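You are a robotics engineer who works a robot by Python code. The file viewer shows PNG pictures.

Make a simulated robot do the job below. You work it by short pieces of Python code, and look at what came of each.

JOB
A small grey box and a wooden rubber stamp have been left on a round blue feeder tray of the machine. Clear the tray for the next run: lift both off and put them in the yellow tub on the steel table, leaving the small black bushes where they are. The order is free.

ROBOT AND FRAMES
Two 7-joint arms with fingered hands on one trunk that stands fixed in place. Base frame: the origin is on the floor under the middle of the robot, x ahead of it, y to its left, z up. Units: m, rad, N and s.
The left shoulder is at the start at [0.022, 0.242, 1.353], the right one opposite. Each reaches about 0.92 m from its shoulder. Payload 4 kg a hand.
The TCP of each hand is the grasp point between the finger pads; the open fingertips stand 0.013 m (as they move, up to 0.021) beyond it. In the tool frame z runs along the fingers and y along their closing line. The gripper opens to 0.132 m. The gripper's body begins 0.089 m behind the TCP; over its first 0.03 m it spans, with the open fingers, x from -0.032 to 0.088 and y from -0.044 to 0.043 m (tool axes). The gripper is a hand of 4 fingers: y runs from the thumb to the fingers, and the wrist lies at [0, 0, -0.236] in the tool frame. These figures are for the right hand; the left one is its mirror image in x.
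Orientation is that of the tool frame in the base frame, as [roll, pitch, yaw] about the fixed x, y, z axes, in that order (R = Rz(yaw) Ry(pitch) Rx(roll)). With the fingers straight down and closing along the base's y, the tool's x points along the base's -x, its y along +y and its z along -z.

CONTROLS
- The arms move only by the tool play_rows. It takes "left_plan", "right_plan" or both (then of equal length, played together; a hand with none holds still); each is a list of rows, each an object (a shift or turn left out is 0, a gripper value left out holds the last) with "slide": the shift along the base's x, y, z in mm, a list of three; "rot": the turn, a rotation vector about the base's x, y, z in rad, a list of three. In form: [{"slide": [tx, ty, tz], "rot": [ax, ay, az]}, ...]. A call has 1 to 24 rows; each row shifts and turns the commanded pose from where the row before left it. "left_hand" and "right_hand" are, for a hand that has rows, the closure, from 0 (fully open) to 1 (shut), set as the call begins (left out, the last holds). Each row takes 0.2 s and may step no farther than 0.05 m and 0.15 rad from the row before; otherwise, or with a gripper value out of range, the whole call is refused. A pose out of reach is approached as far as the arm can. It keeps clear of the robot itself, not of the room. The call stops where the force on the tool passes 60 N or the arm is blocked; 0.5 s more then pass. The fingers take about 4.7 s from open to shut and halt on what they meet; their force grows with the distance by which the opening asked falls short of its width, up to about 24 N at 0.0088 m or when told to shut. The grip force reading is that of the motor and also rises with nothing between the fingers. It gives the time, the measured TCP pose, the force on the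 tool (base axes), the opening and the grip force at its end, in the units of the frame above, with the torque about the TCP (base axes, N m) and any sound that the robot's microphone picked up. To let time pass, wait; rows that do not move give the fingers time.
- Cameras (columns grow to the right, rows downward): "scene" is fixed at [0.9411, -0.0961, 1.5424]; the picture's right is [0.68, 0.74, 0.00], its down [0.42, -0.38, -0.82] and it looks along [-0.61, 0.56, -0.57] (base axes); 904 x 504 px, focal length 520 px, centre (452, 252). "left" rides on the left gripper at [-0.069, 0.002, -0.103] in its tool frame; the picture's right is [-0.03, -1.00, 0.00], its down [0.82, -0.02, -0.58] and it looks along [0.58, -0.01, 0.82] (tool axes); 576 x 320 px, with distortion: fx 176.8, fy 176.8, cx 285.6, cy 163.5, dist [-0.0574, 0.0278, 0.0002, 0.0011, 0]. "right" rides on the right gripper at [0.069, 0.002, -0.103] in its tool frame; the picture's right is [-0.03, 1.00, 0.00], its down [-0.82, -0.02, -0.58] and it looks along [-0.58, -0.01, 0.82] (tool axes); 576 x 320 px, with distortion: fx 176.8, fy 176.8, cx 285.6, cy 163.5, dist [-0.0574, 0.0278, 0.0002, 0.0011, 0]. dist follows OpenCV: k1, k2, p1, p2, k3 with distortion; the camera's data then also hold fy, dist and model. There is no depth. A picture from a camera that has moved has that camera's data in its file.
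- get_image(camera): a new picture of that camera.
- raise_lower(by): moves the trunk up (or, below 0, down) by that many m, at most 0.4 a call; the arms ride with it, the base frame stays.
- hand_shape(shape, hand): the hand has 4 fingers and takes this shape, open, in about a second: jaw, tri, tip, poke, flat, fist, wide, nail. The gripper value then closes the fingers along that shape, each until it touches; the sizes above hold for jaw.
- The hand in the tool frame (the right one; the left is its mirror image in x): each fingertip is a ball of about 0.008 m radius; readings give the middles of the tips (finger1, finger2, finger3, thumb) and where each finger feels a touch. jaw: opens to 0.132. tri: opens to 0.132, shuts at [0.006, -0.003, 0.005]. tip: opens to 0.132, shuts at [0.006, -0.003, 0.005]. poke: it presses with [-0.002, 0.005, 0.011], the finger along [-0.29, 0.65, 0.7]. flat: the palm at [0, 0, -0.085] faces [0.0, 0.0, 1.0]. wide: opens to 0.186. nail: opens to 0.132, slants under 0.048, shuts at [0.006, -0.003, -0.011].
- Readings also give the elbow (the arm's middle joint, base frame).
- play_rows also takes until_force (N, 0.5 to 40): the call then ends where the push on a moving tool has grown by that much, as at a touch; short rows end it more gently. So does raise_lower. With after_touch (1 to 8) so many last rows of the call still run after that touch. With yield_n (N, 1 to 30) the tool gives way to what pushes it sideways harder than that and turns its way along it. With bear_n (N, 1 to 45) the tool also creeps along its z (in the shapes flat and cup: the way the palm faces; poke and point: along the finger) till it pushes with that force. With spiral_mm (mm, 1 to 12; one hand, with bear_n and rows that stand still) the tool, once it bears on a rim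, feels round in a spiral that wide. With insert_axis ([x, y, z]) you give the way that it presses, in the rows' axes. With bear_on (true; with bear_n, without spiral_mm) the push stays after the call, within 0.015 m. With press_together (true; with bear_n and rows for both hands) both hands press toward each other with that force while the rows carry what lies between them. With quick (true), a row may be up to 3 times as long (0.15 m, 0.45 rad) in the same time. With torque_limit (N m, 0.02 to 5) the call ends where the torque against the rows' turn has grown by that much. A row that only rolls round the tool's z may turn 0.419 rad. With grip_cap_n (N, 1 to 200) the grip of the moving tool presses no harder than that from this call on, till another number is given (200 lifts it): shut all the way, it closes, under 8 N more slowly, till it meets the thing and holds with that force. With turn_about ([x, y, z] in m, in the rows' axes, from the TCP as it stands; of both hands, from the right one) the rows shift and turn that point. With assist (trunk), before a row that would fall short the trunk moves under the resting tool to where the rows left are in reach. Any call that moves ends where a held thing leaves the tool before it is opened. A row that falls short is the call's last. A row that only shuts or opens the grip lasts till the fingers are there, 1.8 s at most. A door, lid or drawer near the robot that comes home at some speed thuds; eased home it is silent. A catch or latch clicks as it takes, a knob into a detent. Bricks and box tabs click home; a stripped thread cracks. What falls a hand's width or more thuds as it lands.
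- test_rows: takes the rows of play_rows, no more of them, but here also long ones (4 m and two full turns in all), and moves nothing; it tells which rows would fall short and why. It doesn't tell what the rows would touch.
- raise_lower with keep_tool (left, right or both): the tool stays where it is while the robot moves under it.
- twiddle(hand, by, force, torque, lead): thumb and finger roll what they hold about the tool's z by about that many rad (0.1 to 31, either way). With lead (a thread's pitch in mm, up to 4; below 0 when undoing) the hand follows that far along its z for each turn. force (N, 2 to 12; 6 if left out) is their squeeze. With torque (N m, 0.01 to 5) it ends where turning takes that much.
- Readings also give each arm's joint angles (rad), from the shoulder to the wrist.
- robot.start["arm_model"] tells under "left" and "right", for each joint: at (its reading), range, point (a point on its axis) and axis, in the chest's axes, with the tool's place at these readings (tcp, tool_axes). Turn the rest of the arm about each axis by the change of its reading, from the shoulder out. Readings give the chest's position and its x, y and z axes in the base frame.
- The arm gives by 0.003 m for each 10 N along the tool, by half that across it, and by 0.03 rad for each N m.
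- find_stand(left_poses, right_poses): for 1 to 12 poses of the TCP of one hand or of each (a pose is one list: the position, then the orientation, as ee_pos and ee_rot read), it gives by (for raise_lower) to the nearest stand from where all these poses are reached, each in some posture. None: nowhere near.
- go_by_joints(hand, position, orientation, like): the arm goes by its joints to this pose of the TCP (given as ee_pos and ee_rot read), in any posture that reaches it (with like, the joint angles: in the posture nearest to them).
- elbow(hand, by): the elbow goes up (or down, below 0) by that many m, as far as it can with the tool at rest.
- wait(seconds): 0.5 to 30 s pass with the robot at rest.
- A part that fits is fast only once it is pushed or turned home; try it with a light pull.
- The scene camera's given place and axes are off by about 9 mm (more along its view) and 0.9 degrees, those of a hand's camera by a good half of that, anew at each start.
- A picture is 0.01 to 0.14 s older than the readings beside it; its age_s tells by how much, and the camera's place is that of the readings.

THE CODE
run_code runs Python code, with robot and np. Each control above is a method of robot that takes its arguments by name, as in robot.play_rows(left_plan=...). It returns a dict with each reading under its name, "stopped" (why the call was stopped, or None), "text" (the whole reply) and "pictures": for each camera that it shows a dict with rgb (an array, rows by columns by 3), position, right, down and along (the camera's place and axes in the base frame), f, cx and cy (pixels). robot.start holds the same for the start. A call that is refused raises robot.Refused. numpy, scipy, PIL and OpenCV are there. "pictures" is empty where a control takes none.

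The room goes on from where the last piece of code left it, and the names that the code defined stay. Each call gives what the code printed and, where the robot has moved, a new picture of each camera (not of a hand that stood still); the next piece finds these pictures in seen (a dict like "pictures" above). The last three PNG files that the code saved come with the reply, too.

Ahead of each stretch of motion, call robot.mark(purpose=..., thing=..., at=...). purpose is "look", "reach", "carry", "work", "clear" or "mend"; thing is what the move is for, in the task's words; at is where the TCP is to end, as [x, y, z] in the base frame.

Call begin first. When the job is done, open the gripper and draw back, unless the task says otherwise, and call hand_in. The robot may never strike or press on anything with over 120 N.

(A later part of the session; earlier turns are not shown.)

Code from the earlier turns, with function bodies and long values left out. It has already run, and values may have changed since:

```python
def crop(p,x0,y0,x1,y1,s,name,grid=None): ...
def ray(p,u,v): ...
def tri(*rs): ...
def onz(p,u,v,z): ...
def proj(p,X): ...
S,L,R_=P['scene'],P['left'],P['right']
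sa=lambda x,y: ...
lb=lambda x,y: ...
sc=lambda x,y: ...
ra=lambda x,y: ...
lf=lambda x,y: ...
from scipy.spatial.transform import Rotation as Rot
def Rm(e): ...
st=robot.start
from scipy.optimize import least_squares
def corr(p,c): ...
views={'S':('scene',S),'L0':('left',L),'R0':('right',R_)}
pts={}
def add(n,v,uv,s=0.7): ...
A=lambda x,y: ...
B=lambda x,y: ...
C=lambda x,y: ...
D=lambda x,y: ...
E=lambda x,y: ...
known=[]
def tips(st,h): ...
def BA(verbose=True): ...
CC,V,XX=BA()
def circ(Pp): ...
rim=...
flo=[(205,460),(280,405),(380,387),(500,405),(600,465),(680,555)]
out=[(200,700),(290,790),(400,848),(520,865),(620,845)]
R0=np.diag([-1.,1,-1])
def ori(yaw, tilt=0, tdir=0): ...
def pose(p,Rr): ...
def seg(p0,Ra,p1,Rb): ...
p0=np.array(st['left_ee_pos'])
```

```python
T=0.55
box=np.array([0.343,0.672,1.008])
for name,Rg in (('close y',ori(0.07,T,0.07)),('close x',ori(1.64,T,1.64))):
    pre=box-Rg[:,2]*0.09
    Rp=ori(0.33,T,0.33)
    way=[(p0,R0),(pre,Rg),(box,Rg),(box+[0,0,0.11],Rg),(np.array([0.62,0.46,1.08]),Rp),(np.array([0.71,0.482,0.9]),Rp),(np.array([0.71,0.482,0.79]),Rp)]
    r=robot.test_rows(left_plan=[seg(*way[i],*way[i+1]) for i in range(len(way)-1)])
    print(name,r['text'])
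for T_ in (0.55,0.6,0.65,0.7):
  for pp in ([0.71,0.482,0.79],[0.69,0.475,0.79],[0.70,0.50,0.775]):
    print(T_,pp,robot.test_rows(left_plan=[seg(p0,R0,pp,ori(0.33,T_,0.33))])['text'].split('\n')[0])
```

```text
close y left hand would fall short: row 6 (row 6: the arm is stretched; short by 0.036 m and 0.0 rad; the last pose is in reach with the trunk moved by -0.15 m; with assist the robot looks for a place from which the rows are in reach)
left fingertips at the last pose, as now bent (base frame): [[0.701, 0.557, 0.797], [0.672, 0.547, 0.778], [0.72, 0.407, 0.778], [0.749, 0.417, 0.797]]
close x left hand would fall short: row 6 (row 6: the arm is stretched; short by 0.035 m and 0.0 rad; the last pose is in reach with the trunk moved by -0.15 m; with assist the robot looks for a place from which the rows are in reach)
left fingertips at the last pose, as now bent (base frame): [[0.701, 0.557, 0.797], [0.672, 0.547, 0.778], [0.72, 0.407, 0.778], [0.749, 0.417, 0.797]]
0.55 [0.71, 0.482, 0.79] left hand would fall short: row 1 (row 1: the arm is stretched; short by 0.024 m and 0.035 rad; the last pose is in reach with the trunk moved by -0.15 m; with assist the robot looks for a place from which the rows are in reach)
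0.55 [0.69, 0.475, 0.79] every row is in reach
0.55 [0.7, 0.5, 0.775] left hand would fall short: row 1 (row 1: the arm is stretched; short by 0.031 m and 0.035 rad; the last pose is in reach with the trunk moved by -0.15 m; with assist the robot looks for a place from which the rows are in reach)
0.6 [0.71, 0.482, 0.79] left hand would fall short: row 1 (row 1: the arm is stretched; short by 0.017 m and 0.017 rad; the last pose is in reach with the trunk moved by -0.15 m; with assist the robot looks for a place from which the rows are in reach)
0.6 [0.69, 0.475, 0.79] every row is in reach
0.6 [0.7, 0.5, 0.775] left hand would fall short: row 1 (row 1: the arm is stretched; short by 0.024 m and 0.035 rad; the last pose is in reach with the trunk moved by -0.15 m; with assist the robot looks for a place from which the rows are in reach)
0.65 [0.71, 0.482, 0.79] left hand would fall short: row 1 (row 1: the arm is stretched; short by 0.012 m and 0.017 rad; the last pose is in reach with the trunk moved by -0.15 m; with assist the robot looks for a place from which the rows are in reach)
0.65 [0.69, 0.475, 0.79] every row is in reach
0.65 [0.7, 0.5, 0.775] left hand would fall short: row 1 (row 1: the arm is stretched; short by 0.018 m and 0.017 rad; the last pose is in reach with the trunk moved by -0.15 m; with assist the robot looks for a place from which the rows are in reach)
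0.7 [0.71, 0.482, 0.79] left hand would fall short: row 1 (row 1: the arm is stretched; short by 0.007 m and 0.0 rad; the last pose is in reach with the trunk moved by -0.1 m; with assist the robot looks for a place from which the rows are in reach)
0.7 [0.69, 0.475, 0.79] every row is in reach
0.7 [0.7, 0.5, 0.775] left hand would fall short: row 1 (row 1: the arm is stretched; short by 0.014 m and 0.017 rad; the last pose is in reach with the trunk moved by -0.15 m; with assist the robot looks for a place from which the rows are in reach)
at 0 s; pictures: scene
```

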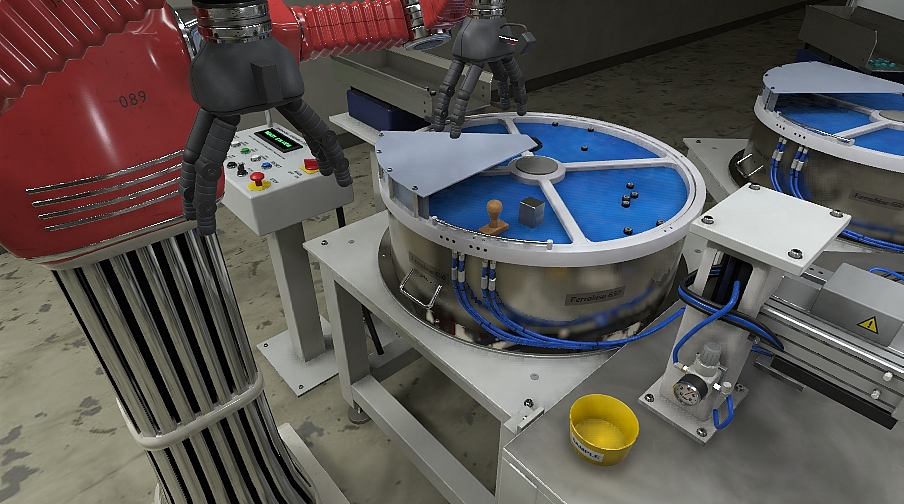

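```python
robot.mark(purpose='reach',thing='small grey box',at=[0.343,0.672,1.008])
def show(r,h='left'):
    for k,v in r.items():
        if k.startswith(h) or k in('stopped','time_s','chest position') or 'sound' in k: print(k,v)
r=robot.hand_shape(shape='tip',hand='left')
print(r['text'])
r=robot.raise_lower(by=-0.10)
show(r);print(r['chest axes'])
```

```text
time_s: 0.9
left_ee_pos: [0.3658, 0.4858, 1.256]
left_ee_rot: [3.141, -0.001, -3.142]
left_ft_force: [0.0, -0.1, 0.6]
left_ft_torque: [-0.01, 0.01, 0.0]
left_width: 0.132
left_gripper_force: 0.0
left_shape: tip
left_fingertips: [[-0.0179, 0.0746, 0.0049], [0.018, 0.0746, 0.0046], [0.0185, -0.0736, 0.0052], [-0.0183, -0.074, 0.0044]]
left_joint angles: [1.208, 1.454, -0.749, 1.915, -1.452, 2.011, -1.101]
left_elbow: [0.09, 0.5911, 1.3495]
right_ee_pos: [0.4638, 0.0868, 1.2965]
right_ee_rot: [-3.141, -0.002, 3.141]
right_ft_force: [-0.5, 0.0, -0.1]
right_ft_torque: [-0.03, 0.04, 0.0]
right_width: 0.132
right_gripper_force: 0.0
right_shape: jaw
right_fingertips: [[0.0188, 0.0746, 0.0054], [-0.0177, 0.0737, 0.0051], [-0.0182, -0.0748, 0.0056], [0.0186, -0.0731, 0.005]]
right_joint angles: [1.665, -0.051, -1.133, 1.304, 1.539, -2.011, -0.204]
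right_elbow: [0.3705, -0.1953, 1.3966]
trunk travel left (down, up): [-0.578, 0.177]
chest position: [0.0036, 0.0001, 1.352]
chest axes: [[0.9999, -0.0002, -0.0103], [0.0002, 1.0, -0.0001], [0.0103, 0.0001, 0.9999]]
stopped None
time_s 2.7
left_ee_pos [0.366, 0.4856, 1.157]
left_ee_rot [3.141, 0.0, -3.142]
left_ft_force [0.0, 0.2, 0.8]
left_ft_torque [-0.01, 0.03, -0.01]
left_width 0.132
left_gripper_force 0.1
left_shape tip
left_fingertips [[-0.0179, 0.0746, 0.0049], [0.018, 0.0746, 0.0046], [0.0185, -0.0736, 0.0052], [-0.0183, -0.074, 0.0044]]
left_joint angles [1.223, 1.47, -0.728, 1.929, -1.436, 2.014, -1.098]
left_elbow [0.0891, 0.5894, 1.2489]
chest position [0.0099, -0.0009, 1.2507]
[[0.9993, -0.0002, -0.0365], [0.0002, 1.0, 0.0001], [0.0365, -0.0001, 0.9993]]
at 3 s; pictures: scene, right, left
```

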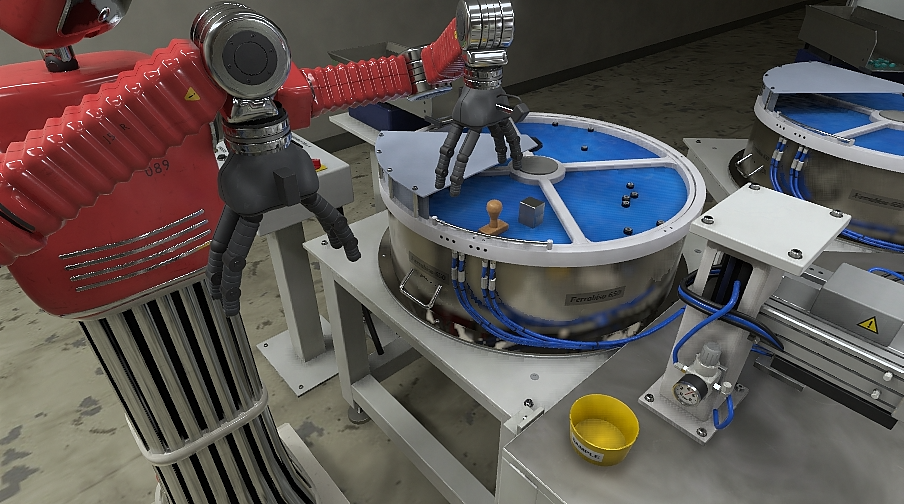

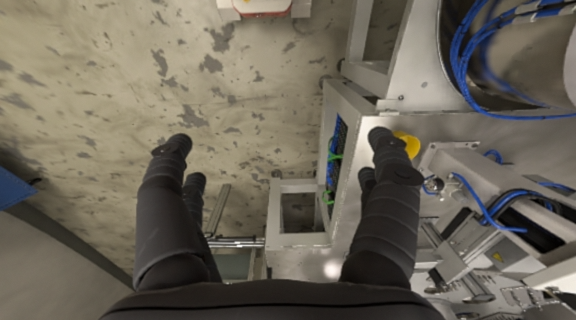

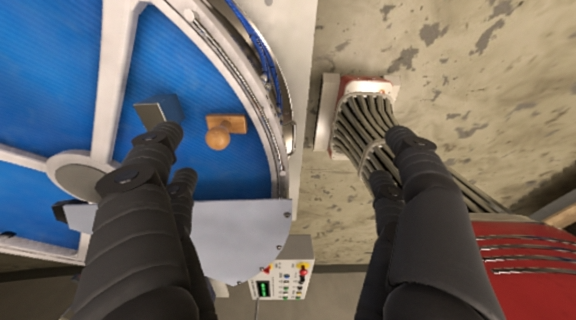

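```python
st1=r
views['L1']=('left',seen['left']);views['R1']=('right',seen['right']);S1=seen['scene']
crop(seen['left'],110,70,310,230,6,'a.png')
crop(seen['right'],330,60,576,260,5,'b.png')
crop(S1,415,130,545,210,9,'c.png')
```

```text
at 3 s; pictures: a.png, b.png, c.png
```

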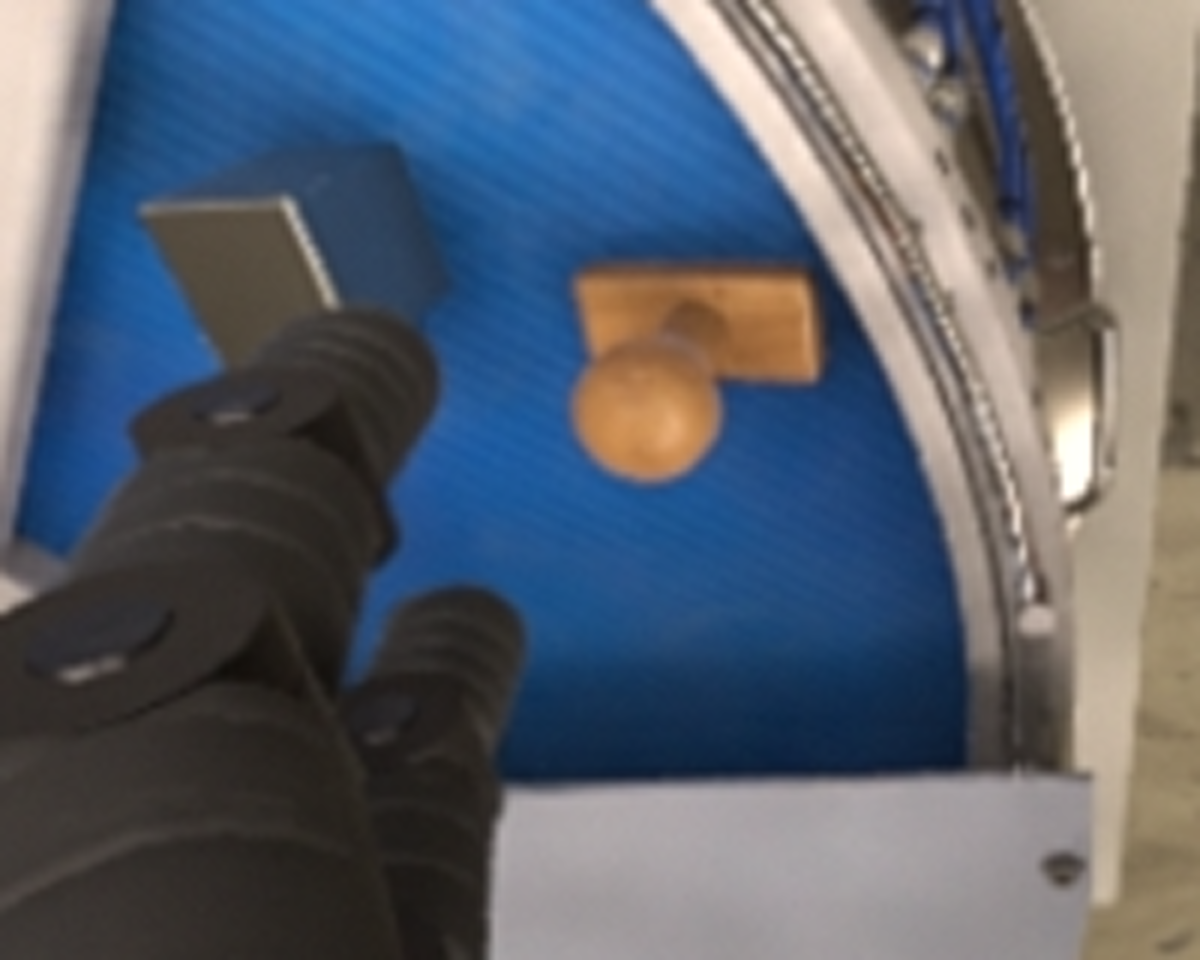

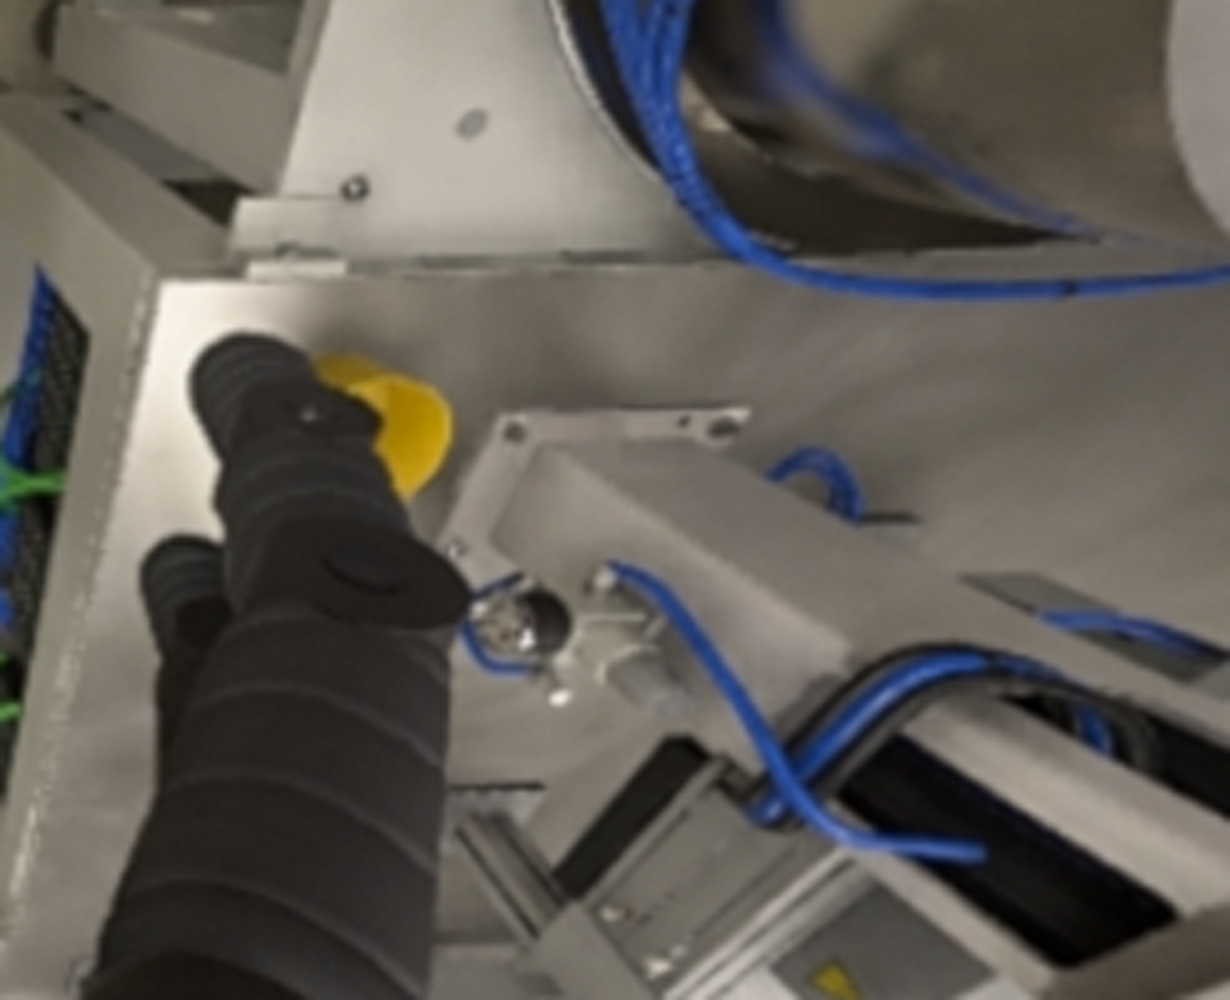

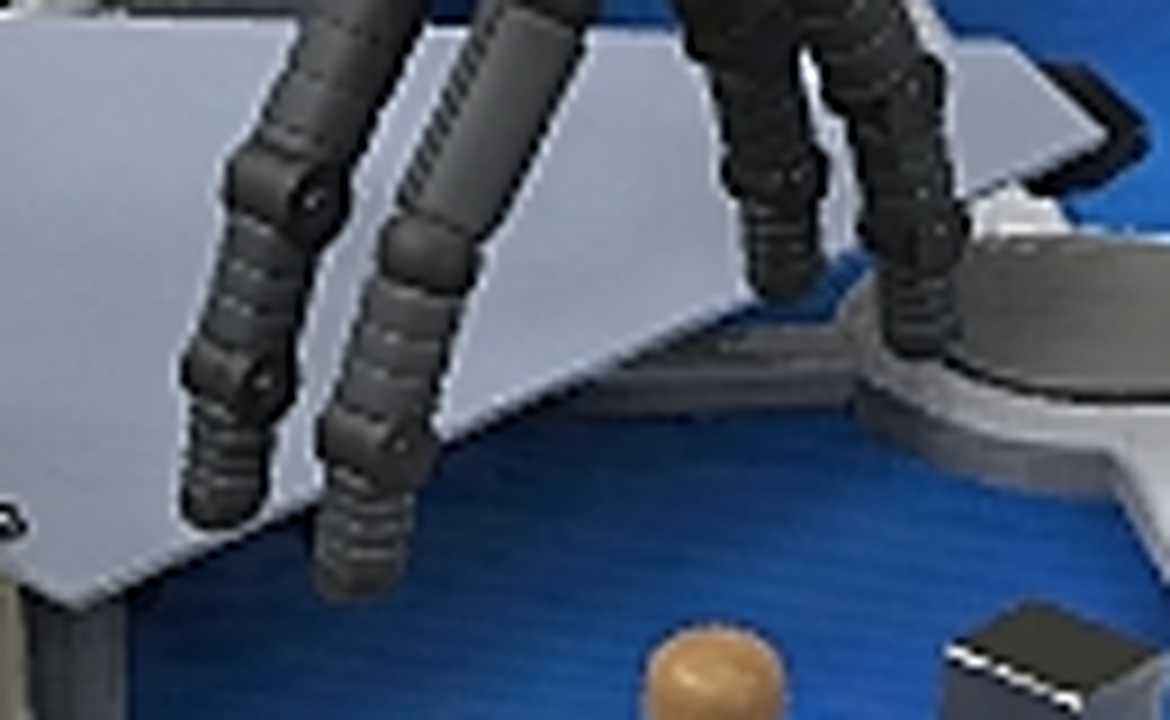

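```python
F=lambda x,y:(110+x/6,70+y/6)
for n,uv in [('knob',(646,410)),('++',(140,210)),('+-',(288,198)),('bot+-',(397,143)),('bot--',(447,285)),('stampbase++',(577,278)),('plate',(1092,778)),('pb1',(1062,868))]: add(n,'L1',F(*uv))
add('post2','L1',F(1037,620));add('post2','S',A(72,388))
for n,uv in [('table corner',(160,283)),('bolt',(355,188)),('disc',(471,123)),('colbolt',(514,431)),('colbase corner',(500,413))]: add(n,'R1',D(*uv))
add('gauge','R1',D(505,628));add('gauge','S',C(866,832))
for X,uv in zip(tips(st1,'left'),[(918,322),(782,265),(224,490),(360,562)]): known.append(('S',X,np.array([415+uv[0]/9,130+uv[1]/9]),1.0))
CC,V,XX=BA()
def cur(r): return np.array(r['left_ee_pos']),Rm(r['left_ee_rot'])
T=0.55
for name,Rg in (('close y',ori(0.07,T,0.07)),('close x',ori(1.64,T,1.64))):
    pre=box+[0,0,0.09]
    Rp=ori(0.33,T,0.33)
    way=[cur(r),(pre,Rg),(box,Rg),(box+[0,0,0.11],Rg),(np.array([0.62,0.46,1.08]),Rp),(np.array([0.71,0.482,0.9]),Rp),(np.array([0.71,0.482,0.79]),Rp)]
    t=robot.test_rows(left_plan=[seg(*way[i],*way[i+1]) for i in range(len(way)-1)])
    print(name,t['text'])
```

```text
[[ 0.0008  0.0031  0.0035  0.0121 -0.009  -0.0055]
 [-0.0009 -0.0021  0.0022  0.      0.0172  0.0077]
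 [ 0.0035  0.0013 -0.0046  0.      0.0126  0.0038]] 17.74296010438876
knob [0.3205 0.5763 1.0373] [0.2, 0.3, 0.2]
++ [0.3622 0.6829 1.0261] [0.4, 0.0, 0.2]
+- [0.3648 0.6503 1.0253] [0.6, 0.8, 0.3]
-- [0.327  0.646  1.0276] [0.1, 0.1]
-+ [0.3233 0.6817 1.0242] [0.0, 0.0]
bot+- [0.3647 0.6501 0.9775] [0.1, 0.3, 0.2]
bot-- [0.327  0.6473 0.9786] [0.2, 0.3, 0.4]
stampbase++ [0.3358 0.6048 0.9936] [0.2, 0.2, 0.3]
plate [0.2255 0.4706 1.0601] [0.7, 0.6, 0.7]
table corner [0.5933 0.3349 0.7751] [0.4, 0.4, 0.3]
bolt [0.5442 0.4578 0.7472] [0.0, 0.2, 0.1]
disc [0.5074 0.5191 0.7447] [0.3, 0.1, 0.4, 0.5]
colbolt [0.7024 0.6067 0.7833] [0.3, 0.5, 0.1]
colbase corner [0.6911 0.5932 0.78  ] [0.1, 0.6, 0.5]
top bolt [0.7029 0.6161 1.1583] [0.3, 0.3]
top corner [0.6885 0.5987 1.153 ] [0.1, 0.1]
top bolt2 [0.8207 0.617  1.1577] [0.1, 0.1]
top bolt3 [0.8218 0.7776 1.1576] [0.0, 0.0]
post [0.455  0.5886 1.0135] [0.1, 0.1]
b1 [0.4406 0.8709 0.9913] [0.2, 0.1]
b2 [0.4268 0.8948 0.9903] [0.4, 0.1]
pb1 [0.1951 0.4772 1.0659] [0.1, 0.5, 0.3]
pb2 [0.0915 0.49   1.0664] [0.1, 0.1]
pb3 [-0.0065  0.5321  1.0652] [0.0, 0.1]
post2 [0.2439 0.4844 1.0161] [0.1, 0.2]
gauge [0.7743 0.5472 0.9042] [0.6, 0.3]
close y every row is in reach
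left fingertips at the last pose, as now bent (base frame): [[0.702, 0.558, 0.795], [0.673, 0.548, 0.776], [0.721, 0.408, 0.776], [0.75, 0.418, 0.795]]
close x every row is in reach
left fingertips at the last pose, as now bent (base frame): [[0.702, 0.558, 0.795], [0.673, 0.548, 0.776], [0.721, 0.408, 0.776], [0.75, 0.418, 0.795]]
at 3 s; pictures: scene
```

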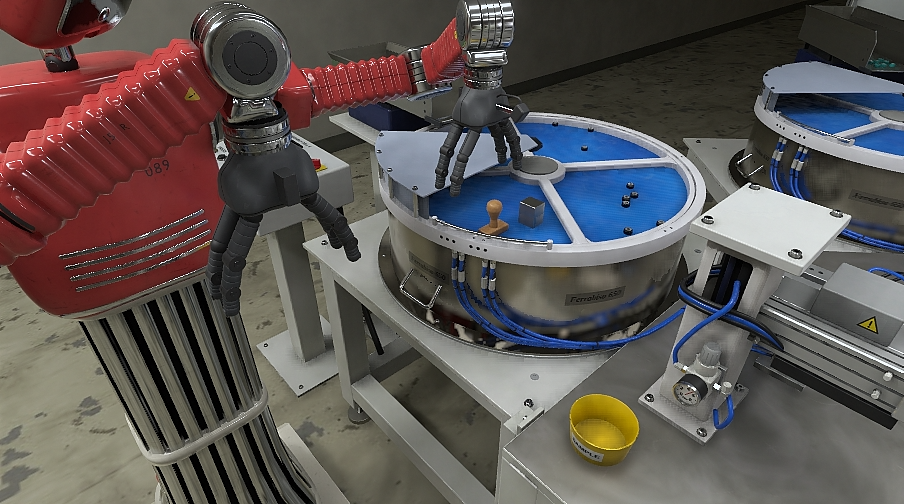

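```python
print('estop',tri(ray(V['S'],257,176.5),ray(V['L0'],301.5,249.5),ray(V['L1'],303.5,272)))
print('main',tri(ray(V['S'],311,164),ray(V['L0'],266.5,247)))
crop(S1,200,0,560,250,3.5,'a.png')
crop(views['L0'][1],160,200,340,320,6,'b.png')
AM=robot.start['arm_model']['left']
def fk(q,rr):
    Rr=np.eye(3);t=np.zeros(3);ps=[];axs=[]
    for i in range(7):
        p=np.array(AM['point'][i]);a=np.array(AM['axis'][i]);a=a/np.linalg.norm(a)
        ps.append(Rr@p+t);axs.append(Rr@a)
        Q=Rot.from_rotvec(a*(q[i]-AM['at'][i])).as_matrix()
        t=Rr@(p-Q@p)+t;Rr=Rr@Q
    Cm=np.array(rr['chest axes']).T;c=np.array(rr['chest position'])
    return Cm@(Rr@AM['tcp']+t)+c,Cm@Rr@np.array(AM['tool_axes']).T,np.array(ps)@Cm.T+c,np.array(axs)@Cm.T
o=fk(r['left_joint angles'],r);print(o[0],o[1].round(3),o[2][3])
def sim(rr,way,n=20):
    q=np.array(rr['left_joint angles'])
    for (pa,Ra),(pb,Rb) in zip(way[:-1],way[1:]):
        rv=Rot.from_matrix(Rb@Ra.T).as_rotvec()
        for s in np.linspace(0,1,n+1)[1:]:
            pt=pa+(np.array(pb)-pa)*s;Rt=Rot.from_rotvec(rv*s).as_matrix()@Ra
            for it in range(4):
                p,Rr,ps,axs=fk(q,rr)
                J=np.r_[np.cross(axs,p-ps).T,axs.T];e=np.r_[pt-p,Rot.from_matrix(Rt@Rr.T).as_rotvec()]
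                q=q+J.T@np.linalg.solve(J@J.T+1e-5*np.eye(6),e)
        print(np.round(pb,3),'elbow',ps[3].round(3),'wrist',ps[5].round(3),q.round(2))
box=np.array([0.344,0.665,1.012])
for Rg in (ori(0.07,T,0.07),ori(1.64,T,1.64)):
    way=[cur(r),(box+[0,0,0.075],Rg),(box,Rg),(box+[0,0,0.10],Rg),(np.array([0.62,0.46,1.08]),Rp),(np.array([0.71,0.482,0.9]),Rp),(np.array([0.71,0.47,0.81]),Rp)]
    sim(r,way);print()
```

```text
estop (array([-0.3914,  0.3811,  0.9116]), [0.0025, 0.0022, 0.001])
main (array([-0.4042,  0.5523,  0.8929]), [0.003, 0.003])
[0.36433841 0.4845396  1.15954039] [[-1.     0.001  0.   ]
 [ 0.001  1.    -0.001]
 [-0.    -0.001 -1.   ]] [0.08963227 0.59112043 1.25199604]
[0.344 0.665 1.087] elbow [-0.095  0.569  1.307] wrist [0.221 0.656 1.289] [ 1.25  2.05 -1.28  1.85 -1.36  0.95 -1.7 ]
[0.344 0.665 1.012] elbow [-0.085  0.574  1.3  ] wrist [0.221 0.656 1.214] [ 1.23  2.01 -1.47  1.85 -1.41  0.75 -1.71]
[0.344 0.665 1.112] elbow [-0.095  0.569  1.309] wrist [0.221 0.656 1.314] [ 1.26  2.05 -1.21  1.84 -1.34  1.02 -1.7 ]
[0.62 0.46 1.08] elbow [0.209 0.543 1.205] wrist [0.503 0.42  1.282] [ 1.26  1.09 -1.02  1.65 -2.11  1.44 -0.77]
[0.71  0.482 0.9  ] elbow [0.269 0.477 1.139] wrist [0.593 0.442 1.102] [ 1.12  0.8  -1.11  1.07 -2.22  1.02 -0.94]
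[0.71 0.47 0.81] elbow [0.279 0.445 1.103] wrist [0.593 0.43  1.012] [ 1.02  0.69 -1.14  0.88 -2.26  0.85 -0.95]

[0.344 0.665 1.087] elbow [0.03  0.596 1.273] wrist [0.353 0.542 1.289] [ 1.03  1.67 -0.93  1.91 -2.03  1.77  0.26]
[0.344 0.665 1.012] elbow [0.034 0.596 1.267] wrist [0.353 0.542 1.214] [ 0.94  1.66 -1.06  1.91 -2.08  1.6   0.37]
[0.344 0.665 1.112] elbow [0.032 0.596 1.273] wrist [0.353 0.542 1.314] [ 1.06  1.66 -0.89  1.9  -2.02  1.84  0.22]
[0.62 0.46 1.08] elbow [0.212 0.54  1.191] wrist [0.503 0.42  1.282] [ 1.19  1.07 -0.91  1.65 -2.15  1.48 -0.8 ]
[0.71  0.482 0.9  ] elbow [0.268 0.473 1.127] wrist [0.593 0.442 1.102] [ 1.06  0.78 -1.    1.07 -2.27  1.06 -0.98]
[0.71 0.47 0.81] elbow [0.276 0.441 1.093] wrist [0.593 0.43  1.012] [ 0.98  0.67 -1.03  0.88 -2.32  0.88 -0.98]
at 3 s; pictures: a.png, b.png
```

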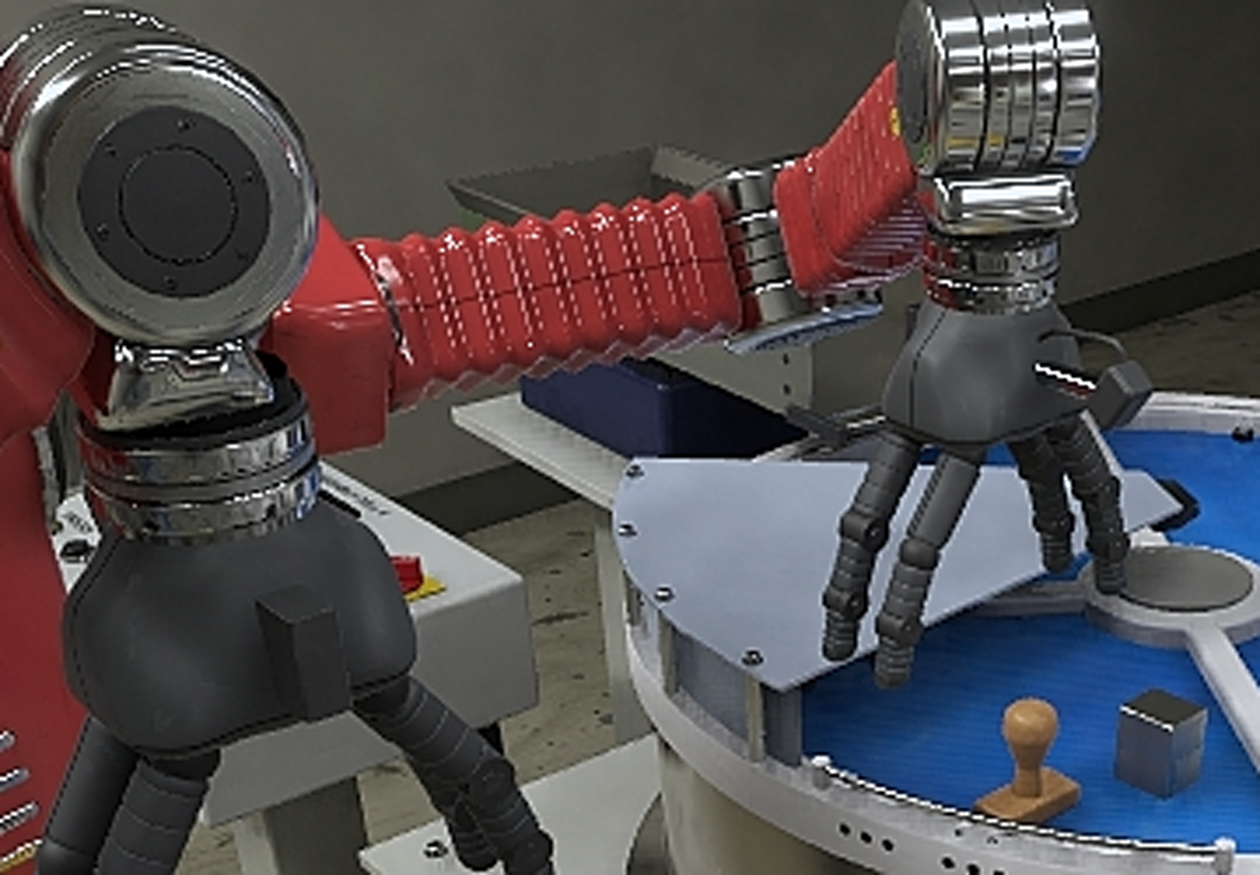

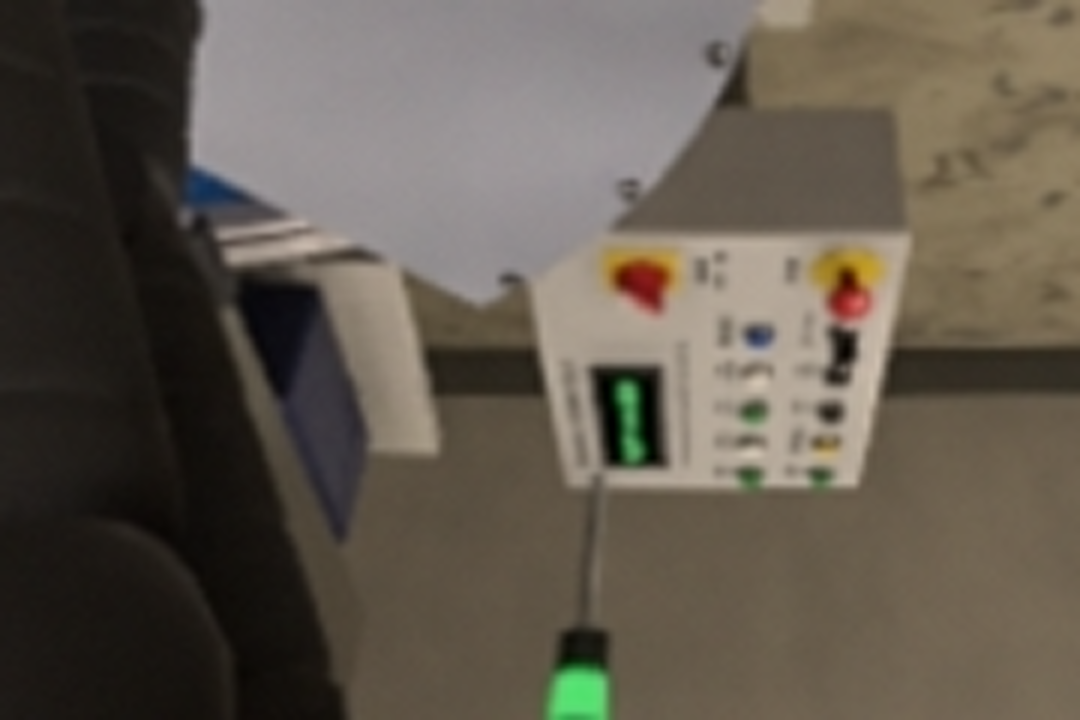

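```python
from scipy.interpolate import CubicSpline, PchipInterpolator
from scipy.spatial.transform import Slerp
def rows_for(ps,Ra,Rb,n,rot_span=(0,1)):
    ps=np.array(ps,float);d=np.r_[0,np.cumsum(np.linalg.norm(np.diff(ps,axis=0),axis=1))];d/=d[-1]
    cs=PchipInterpolator(d,ps);u=np.linspace(0,1,n+1);s=0.7*(0.5-0.5*np.cos(np.pi*u))+0.3*u
    Pn=cs(s);rv=Rot.from_matrix(Rb@Ra.T).as_rotvec();sr=np.clip((s-rot_span[0])/(rot_span[1]-rot_span[0]),0,1)
    return [{'slide':[float(a) for a in (Pn[i+1]-Pn[i])*1000],'rot':[float(a) for a in rv*(sr[i+1]-sr[i])]} for i in range(n)]
Rg=ori(0.08,T,0.08)
p,Rc=cur(r)
rows=rows_for([p,[0.348,0.61,1.135],[0.338,0.665,1.085]],Rc,Rg,12)
r=robot.play_rows(left_plan=rows,left_hand=0.53)
show(r)
```

```text
stopped None
time_s 6.1
left_ee_pos [0.3379, 0.6631, 1.083]
left_ee_rot [3.141, 0.547, -3.058]
left_ft_force [-0.5, -0.1, 0.4]
left_ft_torque [-0.01, -0.04, -0.01]
left_width 0.0615
left_gripper_force 0.1
left_shape tip
left_fingertips [[-0.018, 0.0385, 0.0049], [0.0178, 0.038, 0.0051], [0.0183, -0.0382, 0.0047], [-0.0187, -0.0381, 0.0054]]
left_joint angles [1.246, 2.07, -1.286, 1.88, -1.361, 0.939, -1.682]
left_elbow [-0.099, 0.567, 1.3102]
left joints allow a turn about the tool's z of [1.222, -6.283]
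chest position [0.0094, 0.0005, 1.2505]
at 6 s; pictures: scene, left
```

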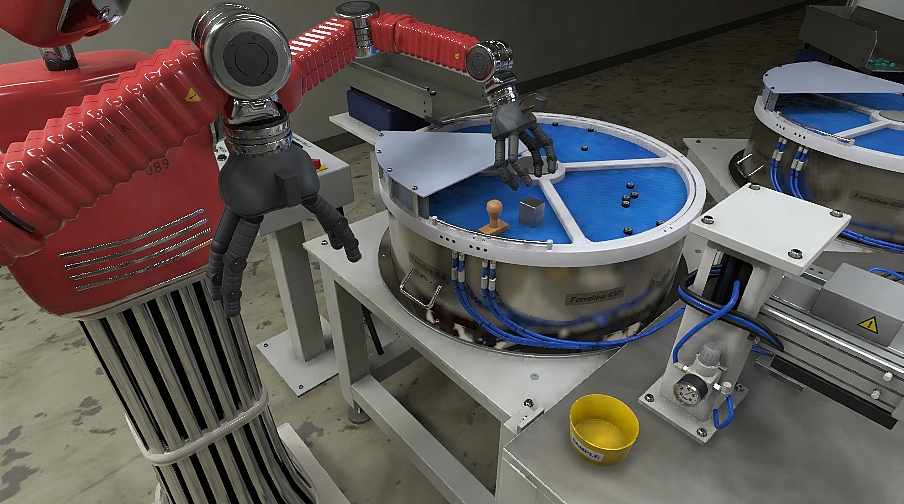

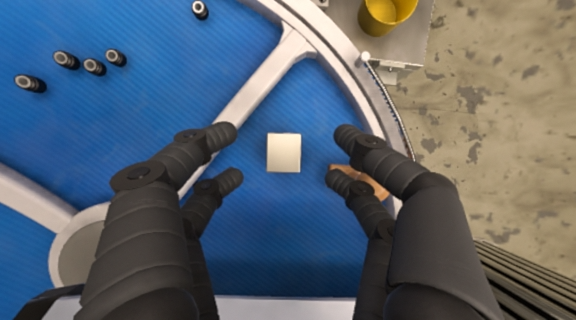

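```python
st2=r;views['L2']=('left',seen['left']);S2=seen['scene']
crop(seen['left'],160,90,420,260,5,'a.png')
crop(seen['left'],310,0,450,100,9,'b.png')
crop(S2,465,80,585,245,7,'c.png')
```

```text
at 6 s; pictures: a.png, b.png, c.png
```

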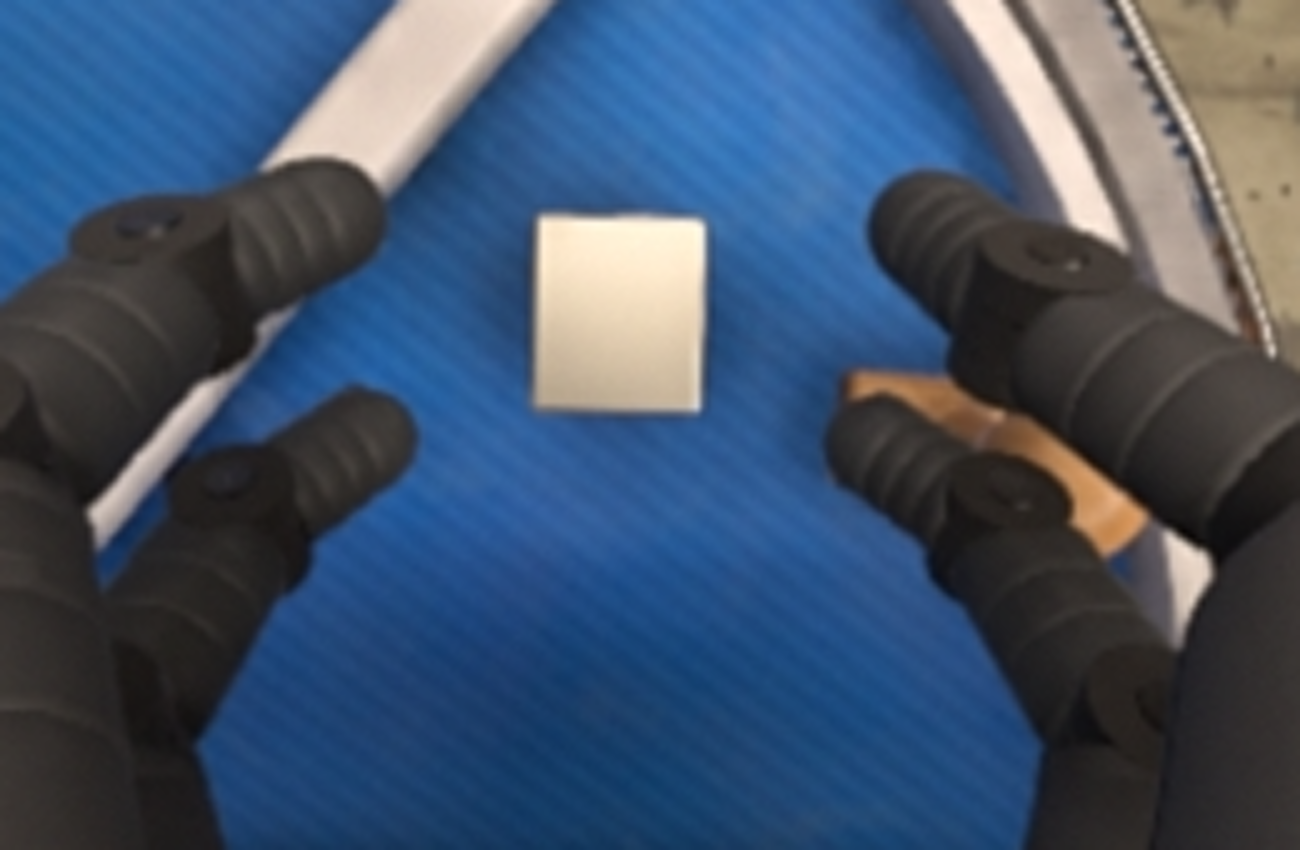

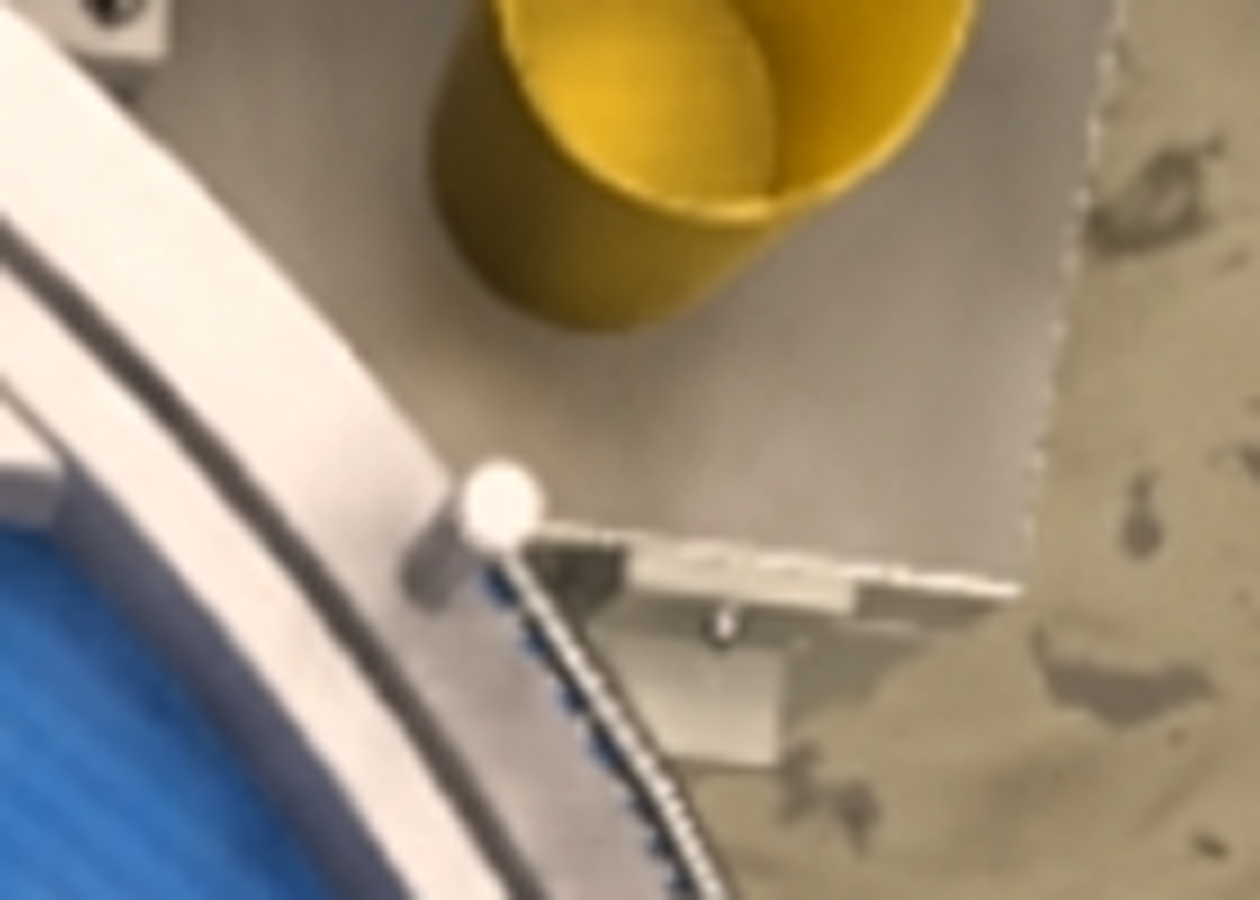

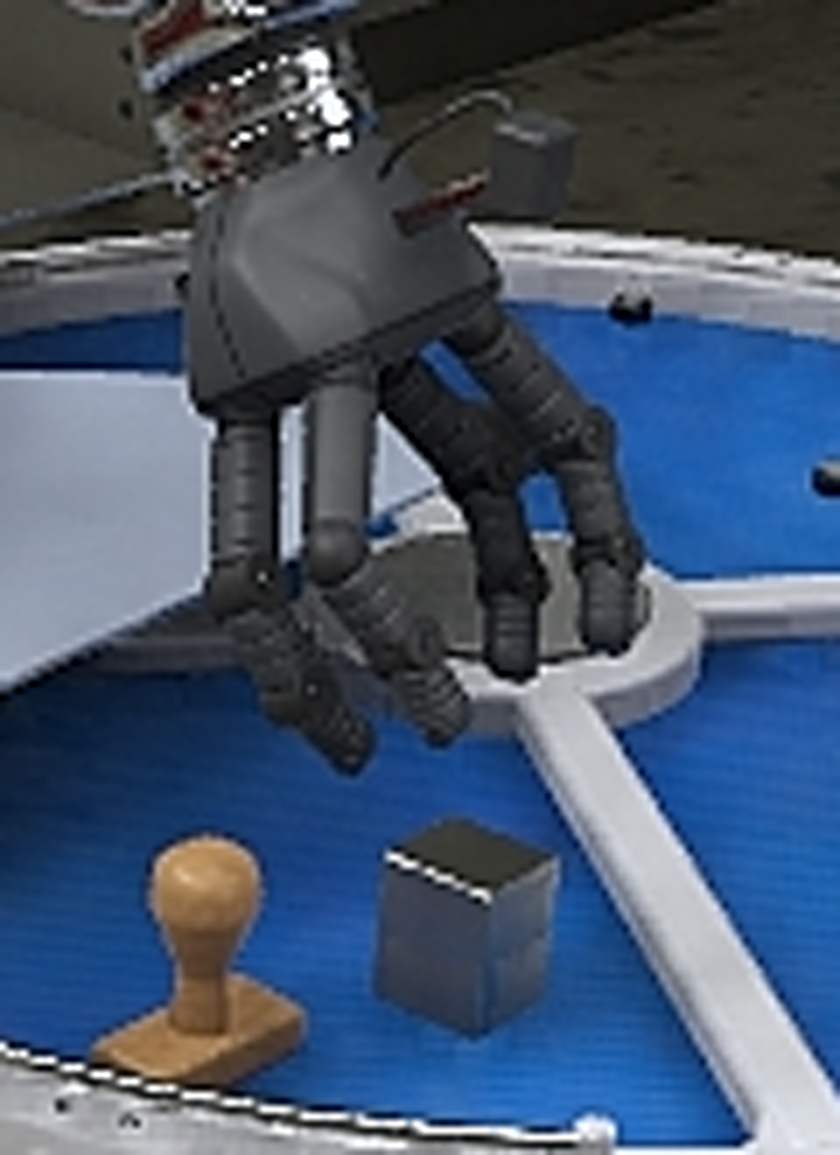

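```python
G=lambda x,y:(160+x/5,90+y/5);H=lambda x,y:(310+x/9,y/9);I=lambda x,y:(465+x/7,80+y/7)
for n,uv in [('++',(538,215)),('+-',(708,219)),('--',(703,412)),('-+',(532,409))]: add(n,'L2',G(*uv))
add('post','L2',H(500,505));add('table corner','L2',H(1022,590));add('colbase corner','L2',H(165,62))
for X,uv in zip(tips(st2,'left'),[(607,625),(510,655),(345,748),(440,718)]): known.append(('S',X,np.array(I(*uv)),1.0))
for X,uv in zip(tips(st2,'left'),[(326,216),(368,437),(876,442),(930,229)]): known.append(('L2',X,np.array(G(*uv)),1.5))
CC,V,XX=BA()
for v,X,uv,s in known[-8:]: print(v,(proj(V[v],X)-uv).round(1))
rim2=[(503,20),(525,90),(580,165),(660,205),(745,212),(830,185),(905,130),(955,55)]
out2=[(430,170),(455,250),(520,310),(600,330)]
for z in (0.82,0.83,0.84,0.85): print('rim',z,circ([onz(V['S'],555+x/10,380+y/10,z) for x,y in rim]),circ([onz(V['L2'],*H(*a),z) for a in rim2]))
for z in (0.76,0.77,0.78): print('floor',z,circ([onz(V['S'],555+x/10,380+y/10,z) for x,y in flo+out]),circ([onz(V['L2'],*H(*a),z) for a in out2+[(775,130),(750,45)]]))
p,Rc=cur(r)
def ontool(v,uv,x):
    o,d=ray(V[v],*uv);o=Rc.T@(o-p);d=Rc.T@d;return (o+d*(x-o[0])/d[0]).round(4)
print('DIP',ontool('L2',G(148,226),-0.028),ontool('L2',G(1055,255),-0.028),ontool('L2',G(232,482),0.008),ontool('L2',G(1008,490),0.008))
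print('PIP',ontool('L2',(137,174),-0.029))
```

```text
[[ 0.0016  0.0018  0.0043  0.0104 -0.0103 -0.0059]
 [-0.0004 -0.0023  0.0052  0.0007  0.0147  0.0093]
 [ 0.0037  0.0005 -0.0065  0.0004  0.01    0.006 ]] 25.17495156789734
knob [0.3201 0.5758 1.0366] [0.2, 0.4, 0.3]
++ [0.3618 0.6819 1.0253] [0.6, 0.1, 0.5, 0.2]
+- [0.3646 0.6483 1.0256] [0.2, 1.2, 0.2, 0.1]
-- [0.3261 0.6454 1.0267] [0.3, 0.2, 0.2]
-+ [0.3232 0.6799 1.0245] [0.3, 0.3, 0.2]
bot+- [0.3641 0.6493 0.9768] [0.1, 0.4, 0.4]
bot-- [0.3266 0.6466 0.9778] [0.2, 0.4, 0.5]
stampbase++ [0.3353 0.6043 0.9928] [0.2, 0.3, 0.4]
plate [0.2248 0.4709 1.0585] [0.4, 0.7, 0.6]
table corner [0.5925 0.3357 0.7728] [0.5, 0.6, 0.5, 0.2]
bolt [0.5437 0.4578 0.7465] [0.1, 0.2, 0.1]
disc [0.5066 0.5192 0.7437] [0.2, 0.2, 0.3, 0.4]
colbolt [0.7021 0.6055 0.7839] [0.2, 0.4, 0.0]
colbase corner [0.6913 0.5898 0.7832] [0.2, 0.3, 1.0, 0.2]
top bolt [0.7025 0.6148 1.1588] [0.2, 0.2]
top corner [0.6882 0.5975 1.1535] [0.2, 0.2]
top bolt2 [0.8201 0.6151 1.1586] [0.2, 0.2]
top bolt3 [0.8211 0.7744 1.1585] [0.0, 0.0]
post [0.4547 0.5872 1.0146] [0.5, 0.8, 0.3]
b1 [0.4402 0.8691 0.9908] [0.3, 0.1]
b2 [0.4266 0.8927 0.99  ] [0.3, 0.1]
pb1 [0.1942 0.4775 1.0641] [0.4, 0.6, 0.3]
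pb2 [0.0899 0.4906 1.0643] [0.3, 0.4]
pb3 [-0.0088  0.533   1.0626] [0.2, 0.2]
post2 [0.2432 0.4846 1.0147] [0.0, 0.0]
gauge [0.7739 0.5463 0.9049] [0.4, 0.3]
S [-1.   0.9]
S [-0.5  0.7]
S [ 0.4 -0.7]
S [0.6 0. ]
L2 [1.6 0.9]
L2 [ 1.6 -0.4]
L2 [-0.6  0.4]
L2 [-1.4 -1.1]
rim 0.82 (array([0.6889, 0.4722]), np.float64(0.0553), np.float64(0.0008)) (array([0.7   , 0.4641]), np.float64(0.0573), np.float64(0.0006))
rim 0.83 (array([0.6924, 0.4643]), np.float64(0.0545), np.float64(0.0008)) (array([0.6907, 0.4693]), np.float64(0.0558), np.float64(0.0006))
rim 0.84 (array([0.6959, 0.4565]), np.float64(0.0537), np.float64(0.0007)) (array([0.6816, 0.4746]), np.float64(0.0544), np.float64(0.0006))
rim 0.85 (array([0.6994, 0.4486]), np.float64(0.053), np.float64(0.0007)) (array([0.6723, 0.48  ]), np.float64(0.0529), np.float64(0.0006))
floor 0.76 (array([0.688 , 0.4761]), np.float64(0.048), np.float64(0.0006)) (array([0.703 , 0.4618]), np.float64(0.0486), np.float64(0.0003))
floor 0.77 (array([0.6913, 0.4688]), np.float64(0.0475), np.float64(0.0006)) (array([0.695 , 0.4665]), np.float64(0.0475), np.float64(0.0003))
floor 0.78 (array([0.6945, 0.4615]), np.float64(0.0468), np.float64(0.0006)) (array([0.6869, 0.4711]), np.float64(0.0464), np.float64(0.0003))
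DIP [-0.028   0.0503 -0.0174] [-0.028  -0.0419 -0.0208] [ 0.008   0.0503 -0.0163] [ 0.008  -0.0487 -0.0167]
PIP [-0.029   0.0547 -0.0504]
at 6 s; pictures: none, as the robot has not moved
```

```python
for uv in [(577,278),(810,275),(817,381)]: print('stamp base',onz(V['L1'],*F(*uv),0.9928))
o,d=ray(V['L1'],*F(572,410));print('knob r',np.linalg.norm(np.cross(XX['knob']-o,d)))
o,d=ray(V['L1'],*F(720,410));print('knob r',np.linalg.norm(np.cross(XX['knob']-o,d)))
print('plate edge',onz(V['L2'],230,296,1.0585),onz(V['L2'],350,298,1.0585))
def finger_pts(w):
    yt=w/2+0.008;k=yt-0.038
    J=np.array([[yt,0.005,0.008],[0.050+0.77*k,-0.017-0.15*k,0.0095],[0.055+0.45*k,-0.050-0.2*k,0.011],[0.03,-0.092,0.011]])
    return np.concatenate([np.linspace(J[i],J[i+1],12) for i in range(3)])
def hand_pts(p,Rr,wlow,wup):
    out=[]
    for x,w in((0.018,wlow),(-0.018,wup)):
        f=finger_pts(w)
        for s in(1,-1): out.append(np.c_[p+np.c_[np.full(len(f),x),s*f[:,0],f[:,1]]@Rr.T,f[:,2]])
    return out
def tubclear(hp,c=np.zeros(3)):
    res=[]
    for f in hp:
        q=np.c_[np.linalg.norm(f[:,:2]-c[:2],axis=1),f[:,2]-c[2]];a=np.array([0.0475,0]);b=np.array([0.055,0.053])
        t=np.clip((q-a)@(b-a)/((b-a)@(b-a)),0,1);res.append((np.linalg.norm(q-a-t[:,None]*(b-a),axis=1)-f[:,3]-0.001).min())
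    return (np.array(res)*1000).round(1)
for T_ in (0.55,0.65,0.75,0.85):
    for off in (0,-0.004,-0.008):
        Rr=ori(0,T_,0);tip=np.array([0.022+off,0,0.040]);pp=tip-Rr@[0.018,0,0.005]
        Rq=ori(0.08,T_,0.08);pq=np.array([0.344+off,0.664,1.017])-Rq@[0.018,0,0.005]
        f=np.concatenate(hand_pts(pq,Rq,0.052,0.052))
        print(T_,off,tubclear(hand_pts(pp,Rr,0.034,0))[::2],tubclear(hand_pts(pp,Rr,0.04,0.04))[::2],'knob',((np.linalg.norm(f[:,:3]-XX['knob'],axis=1)-f[:,3]).min()-0.016).round(4))
```

```text
stamp base [0.3352 0.6037 0.9928]
stamp base [0.3367 0.5439 0.9928]
stamp base [0.3071 0.545  0.9928]
knob r 0.01560192837802652
knob r 0.016489118178824126
plate edge [0.2146 0.6998 1.0585] [0.2204 0.5931 1.0585]
0.55 0 [ 3.5 -2.9] [ 1.6 -1.5] knob 0.0133
0.55 -0.004 [ 4.4 -0.9] [ 2.4 -3.1] knob 0.0128
0.55 -0.008 [4.9 2.2] [ 2.8 -2.8] knob 0.0126
0.65 0 [3.6 0.5] [1.6 0.2] knob 0.0117
0.65 -0.004 [4.3 2.7] [ 2.3 -0.2] knob 0.0117
0.65 -0.008 [4.5 5.6] [2.6 0.6] knob 0.0118
0.75 0 [3.6 4. ] [1.6 2.6] knob 0.0105
0.75 -0.004 [3.8 6.2] [2.  2.8] knob 0.0108
0.75 -0.008 [3.7 9. ] [1.9 4. ] knob 0.0113
0.85 0 [3.  7.4] [1.2 5.1] knob 0.0096
0.85 -0.004 [2.8 9.8] [1.2 5.8] knob 0.0103
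0.85 -0.008 [ 2.2 12.6] [0.7 7.2] knob 0.0111
at 6 s; pictures: none, as the robot has not moved
```

```python
T=0.75;Rg=ori(0.08,T,0.08)
LOW=np.array([0.018,0,0.005])
tipg=np.array([0.340,0.6637,1.0165]);pg=tipg-Rg@LOW
robot.mark(purpose='reach',thing='small grey box',at=[float(a) for a in pg])
cmd_p=np.array([0.338,0.665,1.085]);cmd_R=ori(0.08,0.55,0.08)
p,Rc=cur(r)
rows=rows_for([p,pg],Rc,Rg,8,(0,0.8))
r=robot.play_rows(left_plan=rows,left_hand=0.61,until_force=4)
show(r);print(pg,tips(r,'left'))
crop(r['pictures']['left'],160,70,420,260,5,'a.png') if 'left' in r['pictures'] else None
```

```text
stopped None
time_s 8.7
left_ee_pos [0.3489, 0.6669, 1.0341]
left_ee_rot [3.137, 0.752, -3.071]
left_ft_force [-0.8, -1.2, -0.6]
left_ft_torque [-0.01, -0.01, 0.01]
left_width 0.0517
left_gripper_force 0.0
left_shape tip
left_fingertips [[-0.018, 0.0327, 0.0048], [0.0176, 0.0334, 0.004], [0.0175, -0.0325, 0.005], [-0.0175, -0.0336, 0.0053]]
left_joint angles [1.316, 2.101, -1.56, 1.918, -1.37, 0.553, -1.778]
left_elbow [-0.1152, 0.5652, 1.2941]
left joints allow a turn about the tool's z of [1.222, -6.283]
chest position [0.0093, 0.0005, 1.2505]
[0.34973098 0.66448014 1.03242794] [array([0.36287345, 0.70069147, 1.04299997]), array([0.33634225, 0.6995135 , 1.01926819]), array([0.34195054, 0.63385082, 1.01838515]), array([0.36773357, 0.63457259, 1.04207089])]
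at 9 s; pictures: scene, left
```

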